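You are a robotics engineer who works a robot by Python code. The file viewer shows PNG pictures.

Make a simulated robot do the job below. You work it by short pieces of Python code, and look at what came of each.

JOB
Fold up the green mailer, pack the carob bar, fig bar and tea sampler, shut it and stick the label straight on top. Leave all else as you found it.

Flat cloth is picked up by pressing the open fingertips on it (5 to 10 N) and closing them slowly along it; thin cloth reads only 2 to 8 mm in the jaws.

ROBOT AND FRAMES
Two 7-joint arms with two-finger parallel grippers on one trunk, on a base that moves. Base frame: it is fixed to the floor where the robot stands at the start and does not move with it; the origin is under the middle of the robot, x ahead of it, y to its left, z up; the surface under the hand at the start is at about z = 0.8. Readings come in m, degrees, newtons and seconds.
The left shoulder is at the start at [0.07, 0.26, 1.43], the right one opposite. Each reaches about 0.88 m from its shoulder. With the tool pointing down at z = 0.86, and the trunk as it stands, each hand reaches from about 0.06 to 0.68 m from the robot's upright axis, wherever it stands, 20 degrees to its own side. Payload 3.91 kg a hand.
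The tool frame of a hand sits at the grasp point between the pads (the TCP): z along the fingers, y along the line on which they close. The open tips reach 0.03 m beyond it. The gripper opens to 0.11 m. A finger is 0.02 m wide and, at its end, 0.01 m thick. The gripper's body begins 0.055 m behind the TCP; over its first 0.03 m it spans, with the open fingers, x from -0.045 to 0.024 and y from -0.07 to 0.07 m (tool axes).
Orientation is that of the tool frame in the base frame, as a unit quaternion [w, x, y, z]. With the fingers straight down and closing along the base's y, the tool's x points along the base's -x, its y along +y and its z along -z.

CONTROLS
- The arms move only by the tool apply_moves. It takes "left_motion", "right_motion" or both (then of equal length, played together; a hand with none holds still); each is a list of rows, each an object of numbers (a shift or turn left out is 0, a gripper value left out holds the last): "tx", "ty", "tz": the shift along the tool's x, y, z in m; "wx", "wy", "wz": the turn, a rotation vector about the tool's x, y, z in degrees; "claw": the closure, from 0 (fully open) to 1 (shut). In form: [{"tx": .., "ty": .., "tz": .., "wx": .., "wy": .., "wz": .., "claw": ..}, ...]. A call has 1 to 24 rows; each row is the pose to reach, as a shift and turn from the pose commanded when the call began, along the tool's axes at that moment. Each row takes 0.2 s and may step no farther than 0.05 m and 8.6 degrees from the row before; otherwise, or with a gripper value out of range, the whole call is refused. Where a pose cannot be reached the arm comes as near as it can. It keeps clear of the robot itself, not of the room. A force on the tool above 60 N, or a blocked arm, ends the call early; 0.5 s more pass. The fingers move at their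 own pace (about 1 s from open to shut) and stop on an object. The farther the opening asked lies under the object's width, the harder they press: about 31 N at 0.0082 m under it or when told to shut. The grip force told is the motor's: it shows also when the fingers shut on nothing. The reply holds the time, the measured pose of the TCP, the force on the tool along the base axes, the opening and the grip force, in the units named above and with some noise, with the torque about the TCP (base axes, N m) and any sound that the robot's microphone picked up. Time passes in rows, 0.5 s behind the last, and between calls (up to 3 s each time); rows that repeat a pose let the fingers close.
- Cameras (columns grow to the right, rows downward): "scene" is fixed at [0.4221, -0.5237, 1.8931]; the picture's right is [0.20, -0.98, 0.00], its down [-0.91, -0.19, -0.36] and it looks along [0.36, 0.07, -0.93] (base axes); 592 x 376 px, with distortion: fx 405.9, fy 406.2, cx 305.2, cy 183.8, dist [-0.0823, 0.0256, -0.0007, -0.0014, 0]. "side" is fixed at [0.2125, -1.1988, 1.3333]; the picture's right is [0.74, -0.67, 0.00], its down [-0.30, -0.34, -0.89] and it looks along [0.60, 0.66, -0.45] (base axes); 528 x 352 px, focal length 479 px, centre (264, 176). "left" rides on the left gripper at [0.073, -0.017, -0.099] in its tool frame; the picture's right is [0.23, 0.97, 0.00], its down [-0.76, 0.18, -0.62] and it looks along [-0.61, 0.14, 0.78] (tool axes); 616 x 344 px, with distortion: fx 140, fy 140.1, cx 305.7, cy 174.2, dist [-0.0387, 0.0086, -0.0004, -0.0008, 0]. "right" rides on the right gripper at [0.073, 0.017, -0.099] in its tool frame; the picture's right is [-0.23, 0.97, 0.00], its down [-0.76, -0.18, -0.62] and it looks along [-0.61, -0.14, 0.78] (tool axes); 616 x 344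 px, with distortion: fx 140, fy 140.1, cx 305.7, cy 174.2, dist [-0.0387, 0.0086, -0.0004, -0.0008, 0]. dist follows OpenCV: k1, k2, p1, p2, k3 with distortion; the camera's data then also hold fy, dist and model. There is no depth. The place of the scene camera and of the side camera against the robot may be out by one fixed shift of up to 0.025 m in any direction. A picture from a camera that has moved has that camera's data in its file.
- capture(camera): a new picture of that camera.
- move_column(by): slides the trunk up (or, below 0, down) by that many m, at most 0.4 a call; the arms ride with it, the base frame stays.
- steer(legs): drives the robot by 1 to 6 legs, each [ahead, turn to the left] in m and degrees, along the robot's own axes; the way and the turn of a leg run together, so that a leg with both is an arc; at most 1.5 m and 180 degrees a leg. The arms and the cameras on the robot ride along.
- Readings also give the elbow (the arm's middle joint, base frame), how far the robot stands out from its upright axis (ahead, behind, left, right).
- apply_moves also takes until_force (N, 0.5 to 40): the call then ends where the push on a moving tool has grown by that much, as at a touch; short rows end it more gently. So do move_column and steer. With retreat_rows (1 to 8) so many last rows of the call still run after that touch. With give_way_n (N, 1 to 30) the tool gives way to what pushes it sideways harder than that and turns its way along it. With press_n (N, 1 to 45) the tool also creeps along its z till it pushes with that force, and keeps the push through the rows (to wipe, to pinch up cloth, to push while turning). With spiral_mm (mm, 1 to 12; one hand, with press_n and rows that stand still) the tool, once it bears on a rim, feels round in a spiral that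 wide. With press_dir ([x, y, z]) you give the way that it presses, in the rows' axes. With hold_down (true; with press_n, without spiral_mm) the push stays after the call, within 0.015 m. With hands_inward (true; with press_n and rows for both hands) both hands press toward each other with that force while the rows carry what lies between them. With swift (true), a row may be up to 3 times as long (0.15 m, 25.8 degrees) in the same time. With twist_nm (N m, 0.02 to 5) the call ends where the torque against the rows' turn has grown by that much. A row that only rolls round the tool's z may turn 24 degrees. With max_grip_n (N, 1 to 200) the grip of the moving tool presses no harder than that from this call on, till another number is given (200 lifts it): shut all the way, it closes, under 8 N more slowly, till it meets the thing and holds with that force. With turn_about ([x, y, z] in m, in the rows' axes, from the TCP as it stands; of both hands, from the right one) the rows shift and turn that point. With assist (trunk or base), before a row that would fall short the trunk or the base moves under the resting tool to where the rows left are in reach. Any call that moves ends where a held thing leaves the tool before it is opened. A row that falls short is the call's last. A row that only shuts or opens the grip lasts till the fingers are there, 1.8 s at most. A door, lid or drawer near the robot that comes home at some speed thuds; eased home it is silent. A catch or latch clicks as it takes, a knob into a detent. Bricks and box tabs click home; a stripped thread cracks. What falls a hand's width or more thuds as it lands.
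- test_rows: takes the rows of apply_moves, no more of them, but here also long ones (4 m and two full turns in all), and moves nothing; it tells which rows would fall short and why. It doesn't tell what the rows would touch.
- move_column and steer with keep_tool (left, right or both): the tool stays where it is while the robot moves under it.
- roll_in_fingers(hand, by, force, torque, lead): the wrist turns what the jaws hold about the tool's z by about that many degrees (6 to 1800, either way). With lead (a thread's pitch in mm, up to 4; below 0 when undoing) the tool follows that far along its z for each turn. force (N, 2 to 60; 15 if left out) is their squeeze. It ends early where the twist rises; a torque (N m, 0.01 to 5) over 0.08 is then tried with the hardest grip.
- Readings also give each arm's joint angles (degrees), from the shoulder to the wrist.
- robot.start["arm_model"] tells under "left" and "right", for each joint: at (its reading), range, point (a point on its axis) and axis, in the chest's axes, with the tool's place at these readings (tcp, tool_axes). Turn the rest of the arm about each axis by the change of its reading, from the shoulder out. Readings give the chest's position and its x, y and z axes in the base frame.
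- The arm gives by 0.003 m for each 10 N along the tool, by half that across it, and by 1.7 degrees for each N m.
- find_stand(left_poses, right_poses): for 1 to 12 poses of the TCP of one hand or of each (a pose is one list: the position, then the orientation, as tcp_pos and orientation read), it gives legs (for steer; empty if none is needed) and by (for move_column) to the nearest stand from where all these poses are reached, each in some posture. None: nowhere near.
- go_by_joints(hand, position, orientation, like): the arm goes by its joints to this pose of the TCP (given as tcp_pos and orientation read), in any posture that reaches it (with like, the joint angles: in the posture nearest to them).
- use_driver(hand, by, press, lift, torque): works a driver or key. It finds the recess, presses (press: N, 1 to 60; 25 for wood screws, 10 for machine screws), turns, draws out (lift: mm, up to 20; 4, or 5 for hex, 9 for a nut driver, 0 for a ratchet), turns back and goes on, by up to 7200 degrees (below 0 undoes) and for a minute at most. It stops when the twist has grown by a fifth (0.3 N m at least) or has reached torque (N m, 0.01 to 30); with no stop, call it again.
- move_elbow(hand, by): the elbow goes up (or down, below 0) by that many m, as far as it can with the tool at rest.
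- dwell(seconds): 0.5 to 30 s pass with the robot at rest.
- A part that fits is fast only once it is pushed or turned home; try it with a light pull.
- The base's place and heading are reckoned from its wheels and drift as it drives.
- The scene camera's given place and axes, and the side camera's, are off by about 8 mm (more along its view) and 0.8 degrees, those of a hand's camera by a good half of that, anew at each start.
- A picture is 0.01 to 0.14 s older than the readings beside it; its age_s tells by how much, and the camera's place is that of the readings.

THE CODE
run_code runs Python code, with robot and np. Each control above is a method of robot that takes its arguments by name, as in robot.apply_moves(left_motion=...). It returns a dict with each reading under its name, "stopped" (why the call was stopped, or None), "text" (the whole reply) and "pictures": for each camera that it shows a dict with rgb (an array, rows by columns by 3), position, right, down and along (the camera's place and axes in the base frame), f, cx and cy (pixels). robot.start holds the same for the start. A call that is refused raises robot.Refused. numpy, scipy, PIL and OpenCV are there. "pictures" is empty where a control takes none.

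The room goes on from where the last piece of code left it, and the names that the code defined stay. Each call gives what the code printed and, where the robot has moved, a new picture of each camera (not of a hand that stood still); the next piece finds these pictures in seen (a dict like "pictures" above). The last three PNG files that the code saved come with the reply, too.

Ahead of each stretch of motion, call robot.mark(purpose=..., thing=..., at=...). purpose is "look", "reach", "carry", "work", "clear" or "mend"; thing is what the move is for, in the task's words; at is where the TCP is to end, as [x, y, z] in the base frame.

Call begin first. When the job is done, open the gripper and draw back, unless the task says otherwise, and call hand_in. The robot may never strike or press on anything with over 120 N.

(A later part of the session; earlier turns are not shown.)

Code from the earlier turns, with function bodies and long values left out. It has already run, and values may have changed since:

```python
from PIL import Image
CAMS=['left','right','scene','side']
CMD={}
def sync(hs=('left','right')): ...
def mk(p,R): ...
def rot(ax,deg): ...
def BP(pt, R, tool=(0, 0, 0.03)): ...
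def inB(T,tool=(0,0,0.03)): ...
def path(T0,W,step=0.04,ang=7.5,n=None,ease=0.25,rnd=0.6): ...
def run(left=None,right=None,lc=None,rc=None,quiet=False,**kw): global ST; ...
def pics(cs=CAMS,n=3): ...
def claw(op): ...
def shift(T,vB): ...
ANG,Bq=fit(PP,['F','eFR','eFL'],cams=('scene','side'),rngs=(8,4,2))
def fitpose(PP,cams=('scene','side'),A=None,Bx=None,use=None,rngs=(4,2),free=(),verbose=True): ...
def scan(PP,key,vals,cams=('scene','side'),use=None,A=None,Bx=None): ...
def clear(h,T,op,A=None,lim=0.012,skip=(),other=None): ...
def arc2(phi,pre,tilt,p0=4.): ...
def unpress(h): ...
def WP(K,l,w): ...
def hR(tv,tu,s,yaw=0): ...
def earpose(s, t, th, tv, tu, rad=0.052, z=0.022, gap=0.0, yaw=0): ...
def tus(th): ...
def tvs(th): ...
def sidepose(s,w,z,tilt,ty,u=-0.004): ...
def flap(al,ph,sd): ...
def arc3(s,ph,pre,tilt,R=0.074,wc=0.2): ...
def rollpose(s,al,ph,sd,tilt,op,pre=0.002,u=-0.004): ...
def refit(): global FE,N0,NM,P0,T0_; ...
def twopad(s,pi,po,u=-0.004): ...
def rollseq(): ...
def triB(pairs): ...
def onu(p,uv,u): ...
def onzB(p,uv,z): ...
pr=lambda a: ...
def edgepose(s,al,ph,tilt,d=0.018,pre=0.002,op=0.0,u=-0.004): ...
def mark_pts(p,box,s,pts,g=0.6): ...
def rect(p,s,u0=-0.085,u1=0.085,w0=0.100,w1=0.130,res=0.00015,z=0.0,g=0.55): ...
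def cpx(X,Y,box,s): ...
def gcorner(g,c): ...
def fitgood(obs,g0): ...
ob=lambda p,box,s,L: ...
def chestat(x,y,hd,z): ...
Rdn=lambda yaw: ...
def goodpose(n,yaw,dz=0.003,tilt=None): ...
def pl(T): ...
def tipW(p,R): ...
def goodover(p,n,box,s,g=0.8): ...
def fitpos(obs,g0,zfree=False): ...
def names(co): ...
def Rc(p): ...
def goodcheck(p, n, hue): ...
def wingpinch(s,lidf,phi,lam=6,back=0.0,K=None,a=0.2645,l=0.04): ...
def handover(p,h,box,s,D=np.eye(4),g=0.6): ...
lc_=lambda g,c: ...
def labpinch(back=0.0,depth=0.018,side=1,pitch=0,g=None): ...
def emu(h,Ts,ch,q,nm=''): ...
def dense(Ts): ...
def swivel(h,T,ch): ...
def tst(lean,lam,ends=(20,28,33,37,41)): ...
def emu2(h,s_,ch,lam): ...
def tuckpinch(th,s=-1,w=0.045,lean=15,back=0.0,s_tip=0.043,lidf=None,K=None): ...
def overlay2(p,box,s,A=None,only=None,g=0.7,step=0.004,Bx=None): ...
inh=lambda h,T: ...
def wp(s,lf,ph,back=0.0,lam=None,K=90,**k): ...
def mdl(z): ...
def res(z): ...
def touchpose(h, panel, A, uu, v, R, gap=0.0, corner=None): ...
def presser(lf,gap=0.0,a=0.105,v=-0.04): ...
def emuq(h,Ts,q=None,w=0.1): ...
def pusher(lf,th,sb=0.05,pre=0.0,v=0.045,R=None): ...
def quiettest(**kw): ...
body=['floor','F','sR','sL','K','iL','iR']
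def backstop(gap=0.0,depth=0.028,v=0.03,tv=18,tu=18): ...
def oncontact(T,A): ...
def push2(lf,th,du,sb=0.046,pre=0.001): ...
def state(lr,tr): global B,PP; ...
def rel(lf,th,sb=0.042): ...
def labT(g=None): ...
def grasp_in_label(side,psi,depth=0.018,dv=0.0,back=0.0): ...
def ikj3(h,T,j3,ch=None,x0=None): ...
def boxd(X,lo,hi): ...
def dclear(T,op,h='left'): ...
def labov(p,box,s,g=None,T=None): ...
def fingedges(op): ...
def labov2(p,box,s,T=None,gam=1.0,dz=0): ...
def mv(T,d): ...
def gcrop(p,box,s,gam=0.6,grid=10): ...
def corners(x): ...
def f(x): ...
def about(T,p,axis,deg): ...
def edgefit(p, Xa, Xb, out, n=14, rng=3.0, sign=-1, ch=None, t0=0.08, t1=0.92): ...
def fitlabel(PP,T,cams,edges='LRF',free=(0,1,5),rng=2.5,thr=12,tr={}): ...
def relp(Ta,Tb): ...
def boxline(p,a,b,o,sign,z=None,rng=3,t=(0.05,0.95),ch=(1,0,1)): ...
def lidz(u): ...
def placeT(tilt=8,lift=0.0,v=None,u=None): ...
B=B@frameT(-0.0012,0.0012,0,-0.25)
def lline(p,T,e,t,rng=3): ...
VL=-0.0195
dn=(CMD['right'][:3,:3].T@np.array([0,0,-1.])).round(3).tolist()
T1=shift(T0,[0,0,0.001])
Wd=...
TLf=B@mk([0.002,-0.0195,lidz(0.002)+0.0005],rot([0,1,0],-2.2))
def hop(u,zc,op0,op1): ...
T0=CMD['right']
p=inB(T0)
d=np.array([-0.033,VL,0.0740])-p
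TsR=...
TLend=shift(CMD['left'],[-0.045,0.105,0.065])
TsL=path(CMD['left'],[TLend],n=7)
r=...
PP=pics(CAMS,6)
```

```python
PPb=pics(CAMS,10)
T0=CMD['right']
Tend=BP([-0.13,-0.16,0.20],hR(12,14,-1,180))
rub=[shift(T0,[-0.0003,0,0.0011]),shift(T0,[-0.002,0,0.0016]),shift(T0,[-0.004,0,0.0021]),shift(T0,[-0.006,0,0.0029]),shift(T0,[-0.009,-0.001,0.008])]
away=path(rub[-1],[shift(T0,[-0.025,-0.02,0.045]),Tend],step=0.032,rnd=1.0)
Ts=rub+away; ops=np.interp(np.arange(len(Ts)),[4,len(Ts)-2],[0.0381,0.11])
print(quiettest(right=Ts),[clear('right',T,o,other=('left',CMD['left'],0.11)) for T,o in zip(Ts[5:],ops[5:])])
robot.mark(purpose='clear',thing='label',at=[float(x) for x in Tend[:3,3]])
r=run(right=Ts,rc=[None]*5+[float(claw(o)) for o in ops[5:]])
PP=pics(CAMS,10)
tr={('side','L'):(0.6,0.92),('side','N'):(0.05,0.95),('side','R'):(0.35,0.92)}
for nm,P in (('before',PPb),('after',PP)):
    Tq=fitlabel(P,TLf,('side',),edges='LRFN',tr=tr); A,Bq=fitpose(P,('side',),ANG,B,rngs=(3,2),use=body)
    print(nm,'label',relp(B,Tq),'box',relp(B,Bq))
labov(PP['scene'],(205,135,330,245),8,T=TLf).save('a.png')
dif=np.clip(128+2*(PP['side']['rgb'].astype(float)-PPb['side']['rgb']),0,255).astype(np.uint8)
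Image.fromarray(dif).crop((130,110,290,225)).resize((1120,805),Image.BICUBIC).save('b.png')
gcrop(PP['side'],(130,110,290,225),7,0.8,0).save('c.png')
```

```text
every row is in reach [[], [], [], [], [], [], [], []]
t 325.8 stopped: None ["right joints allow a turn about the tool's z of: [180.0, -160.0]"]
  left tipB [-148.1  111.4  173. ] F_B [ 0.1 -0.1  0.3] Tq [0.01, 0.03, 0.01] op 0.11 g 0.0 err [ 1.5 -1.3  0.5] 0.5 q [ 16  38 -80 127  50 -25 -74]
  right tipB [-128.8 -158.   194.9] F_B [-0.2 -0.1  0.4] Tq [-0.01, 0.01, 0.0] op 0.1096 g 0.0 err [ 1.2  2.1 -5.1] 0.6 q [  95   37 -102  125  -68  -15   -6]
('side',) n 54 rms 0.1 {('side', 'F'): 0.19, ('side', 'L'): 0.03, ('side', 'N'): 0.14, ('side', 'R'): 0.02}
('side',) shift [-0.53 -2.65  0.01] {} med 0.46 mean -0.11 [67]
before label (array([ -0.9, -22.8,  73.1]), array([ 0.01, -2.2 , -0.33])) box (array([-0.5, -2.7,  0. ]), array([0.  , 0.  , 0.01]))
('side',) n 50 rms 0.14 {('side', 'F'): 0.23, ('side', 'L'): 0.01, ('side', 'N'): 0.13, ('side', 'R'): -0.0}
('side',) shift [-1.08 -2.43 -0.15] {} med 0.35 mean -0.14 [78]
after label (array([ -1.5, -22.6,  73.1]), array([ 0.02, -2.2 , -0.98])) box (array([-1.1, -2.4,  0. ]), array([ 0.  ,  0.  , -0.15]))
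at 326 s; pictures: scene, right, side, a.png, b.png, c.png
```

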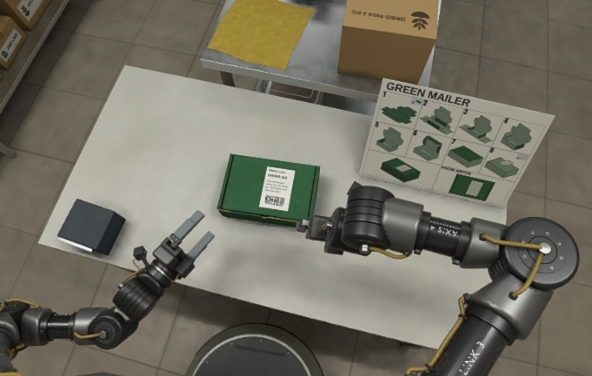

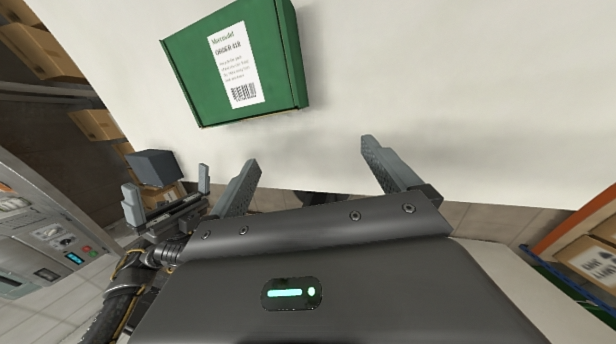

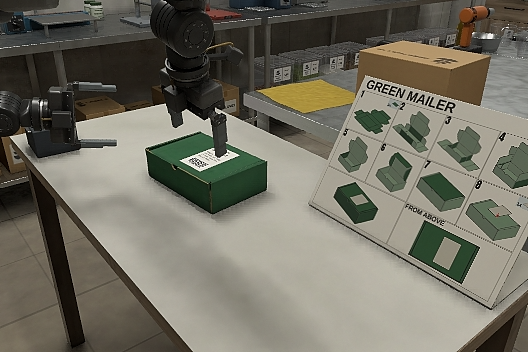

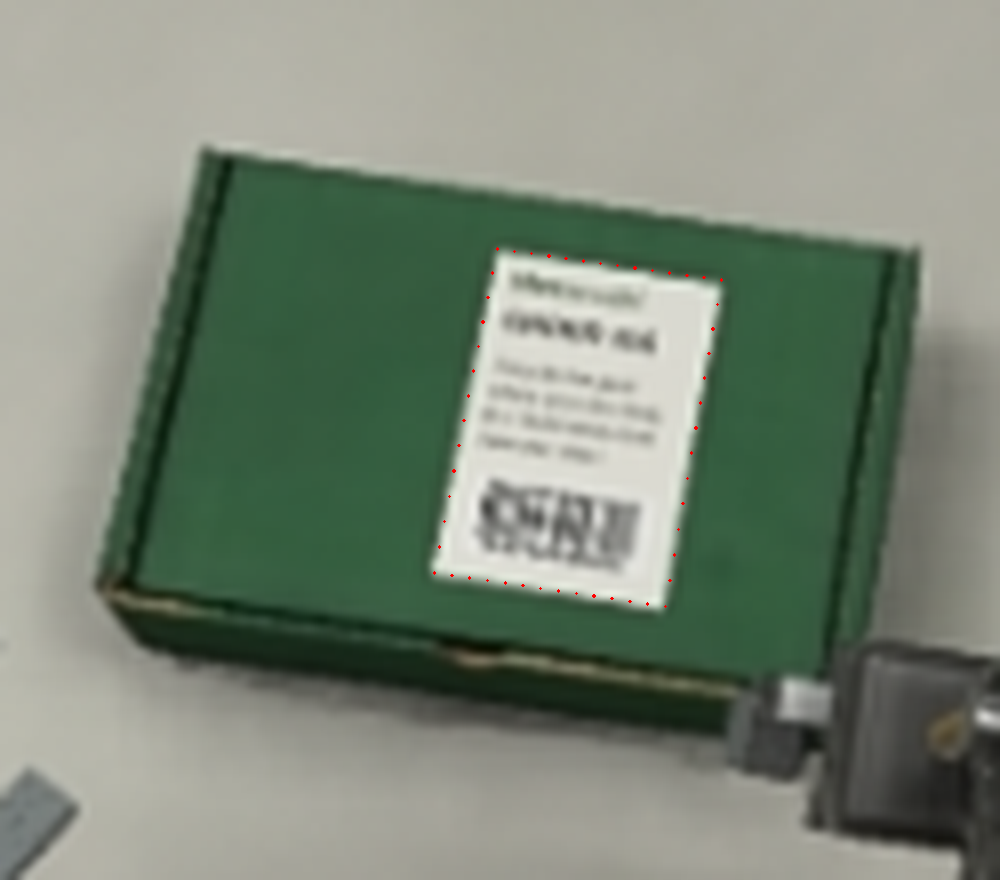

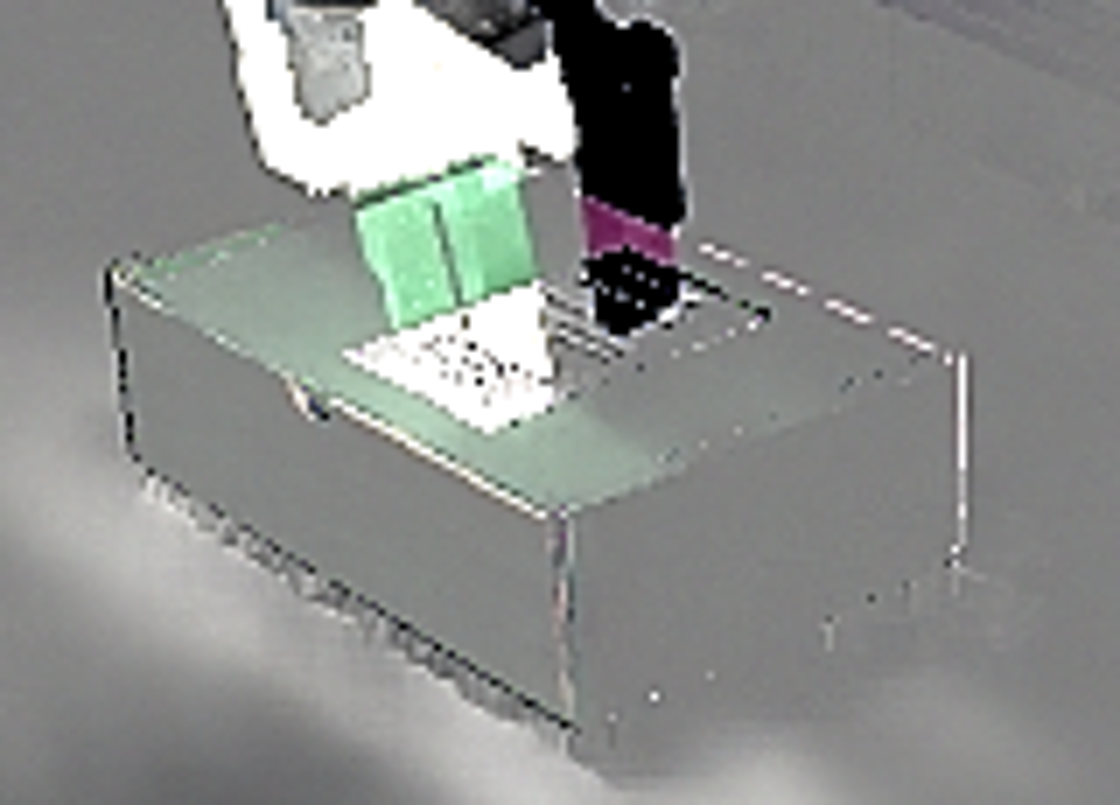

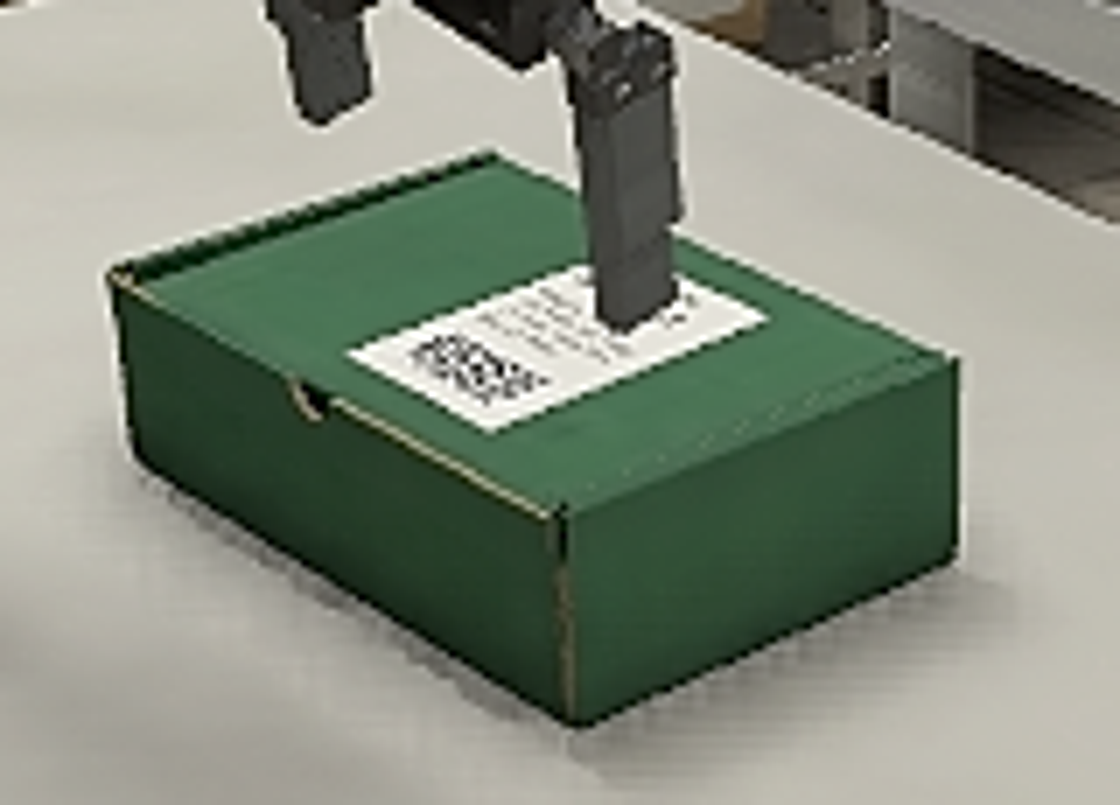

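```python
S=PP['scene']
Tq=fitlabel(PP,TLf,('scene',),edges='LRFN'); print('scene label',relp(B,Tq))
print('scene back',boxline(S,[.081,.11,.075],[.081,-.11,.075],[1,0,0],1)); print('scene left',boxline(S,[-.078,.125,.075],[.078,.125,.075],[0,1,0],1))
Tr=fitlabel(PP,TLf,('right',),edges='LRFN',rng=4); print('right label',relp(B,Tr))
print('right cam left',boxline(PP['right'],[-.075,.124,.075],[.075,.124,.075],[0,1,0],1,rng=5)); print('right cam back',boxline(PP['right'],[.079,.11,.075],[.079,-.02,.075],[1,0,0],1,rng=5))
print(scan(PP,'lid',np.arange(86,97,0.5),('side','right'),['lid'],ANG))
s0=robot.start['pictures']
Image.fromarray(np.vstack([s0['scene']['rgb'],S['rgb']])).resize((1036,1316),Image.LANCZOS).save('a.png')
Image.fromarray(np.vstack([s0['side']['rgb'],PP['side']['rgb']])).resize((924,1232),Image.LANCZOS).save('b.png')
gcrop(PP['right'],(140,0,330,140),6,0.8,0).save('c.png')
```

```text
('scene',) n 56 rms 0.12 {('scene', 'F'): 0.13, ('scene', 'L'): -0.01, ('scene', 'N'): 0.11, ('scene', 'R'): -0.01}
scene label (array([  1. , -19.3,  73.2]), array([ 0.01, -2.2 , -0.57]))
scene back n 30 off 80.2 mm yaw -0.27 rms 0.38
scene left n 30 off 126.2 mm yaw -0.58 rms 0.25
('right',) n 56 rms 0.44 {('right', 'F'): 0.29, ('right', 'L'): 0.35, ('right', 'N'): 1.27, ('right', 'R'): 0.25}
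right label (array([ -5.4, -21.6,  72.9]), array([ 0.01, -2.2 , -0.39]))
right cam left n 30 off 120.1 mm yaw -0.06 rms 0.26
right cam back n 18 off 73.7 mm yaw 0.17 rms 0.08
lid {'side': (94.0, 23.1), 'right': (93.5, 20.4)} all 93.5
93.5
at 326 s; pictures: a.png, b.png, c.png
```

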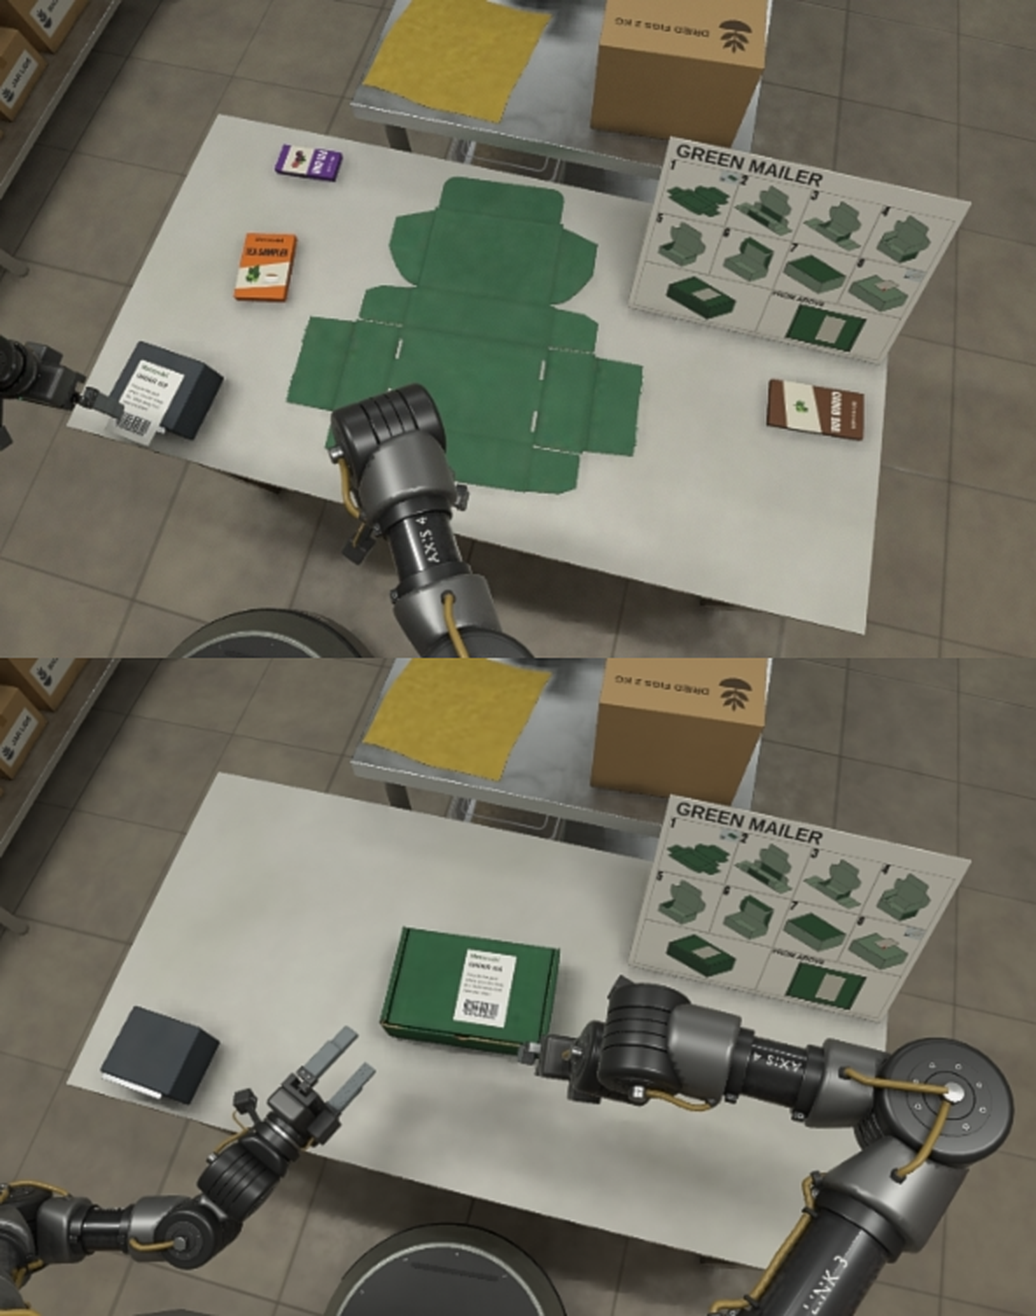

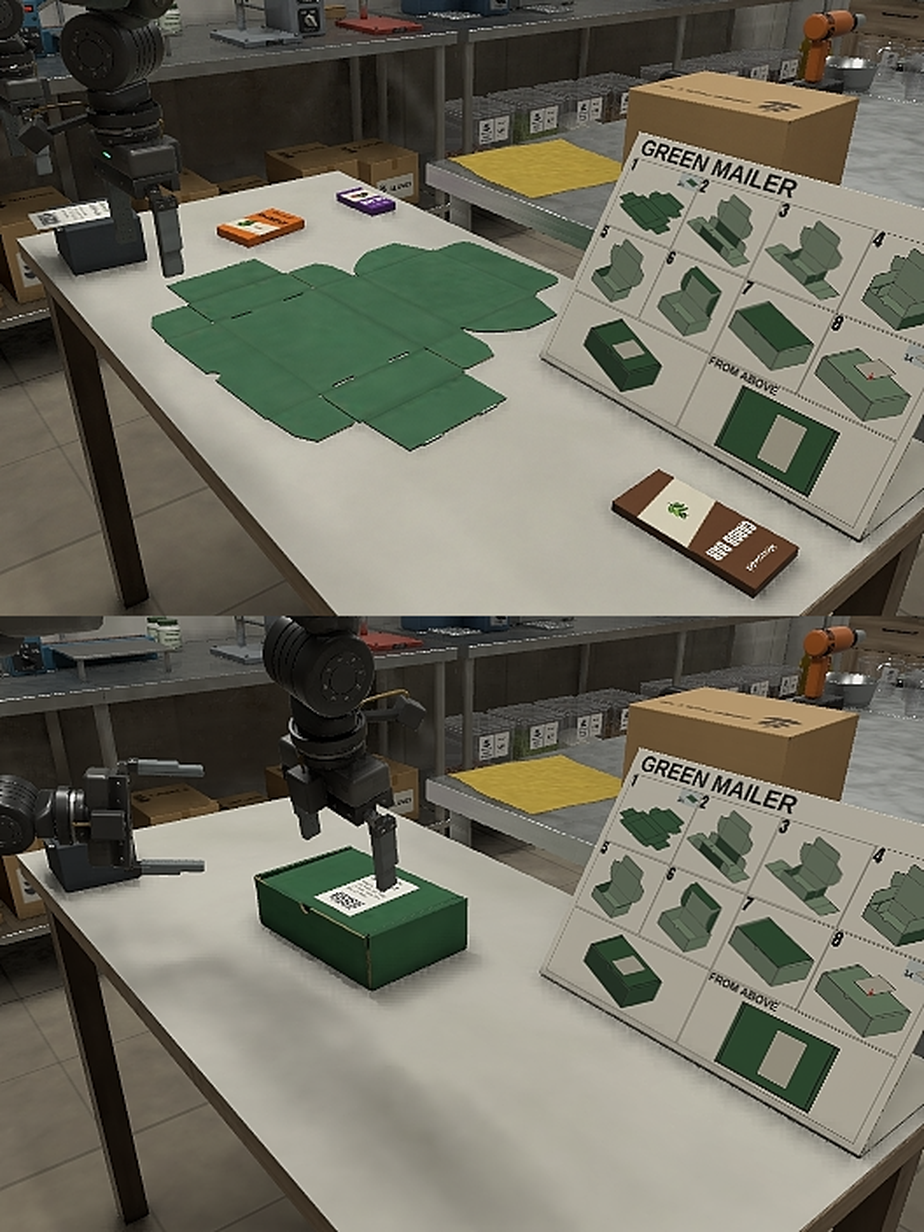

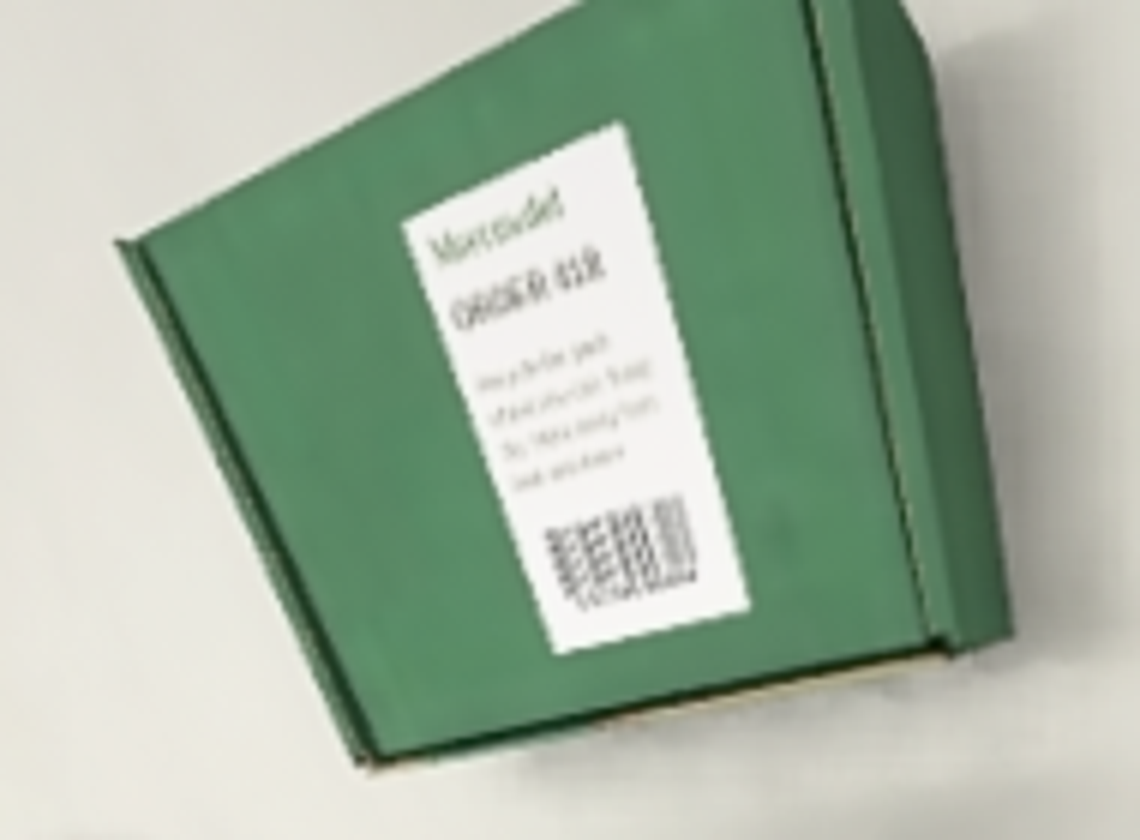

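Request:
hand_in()

```text
Handed in.
```

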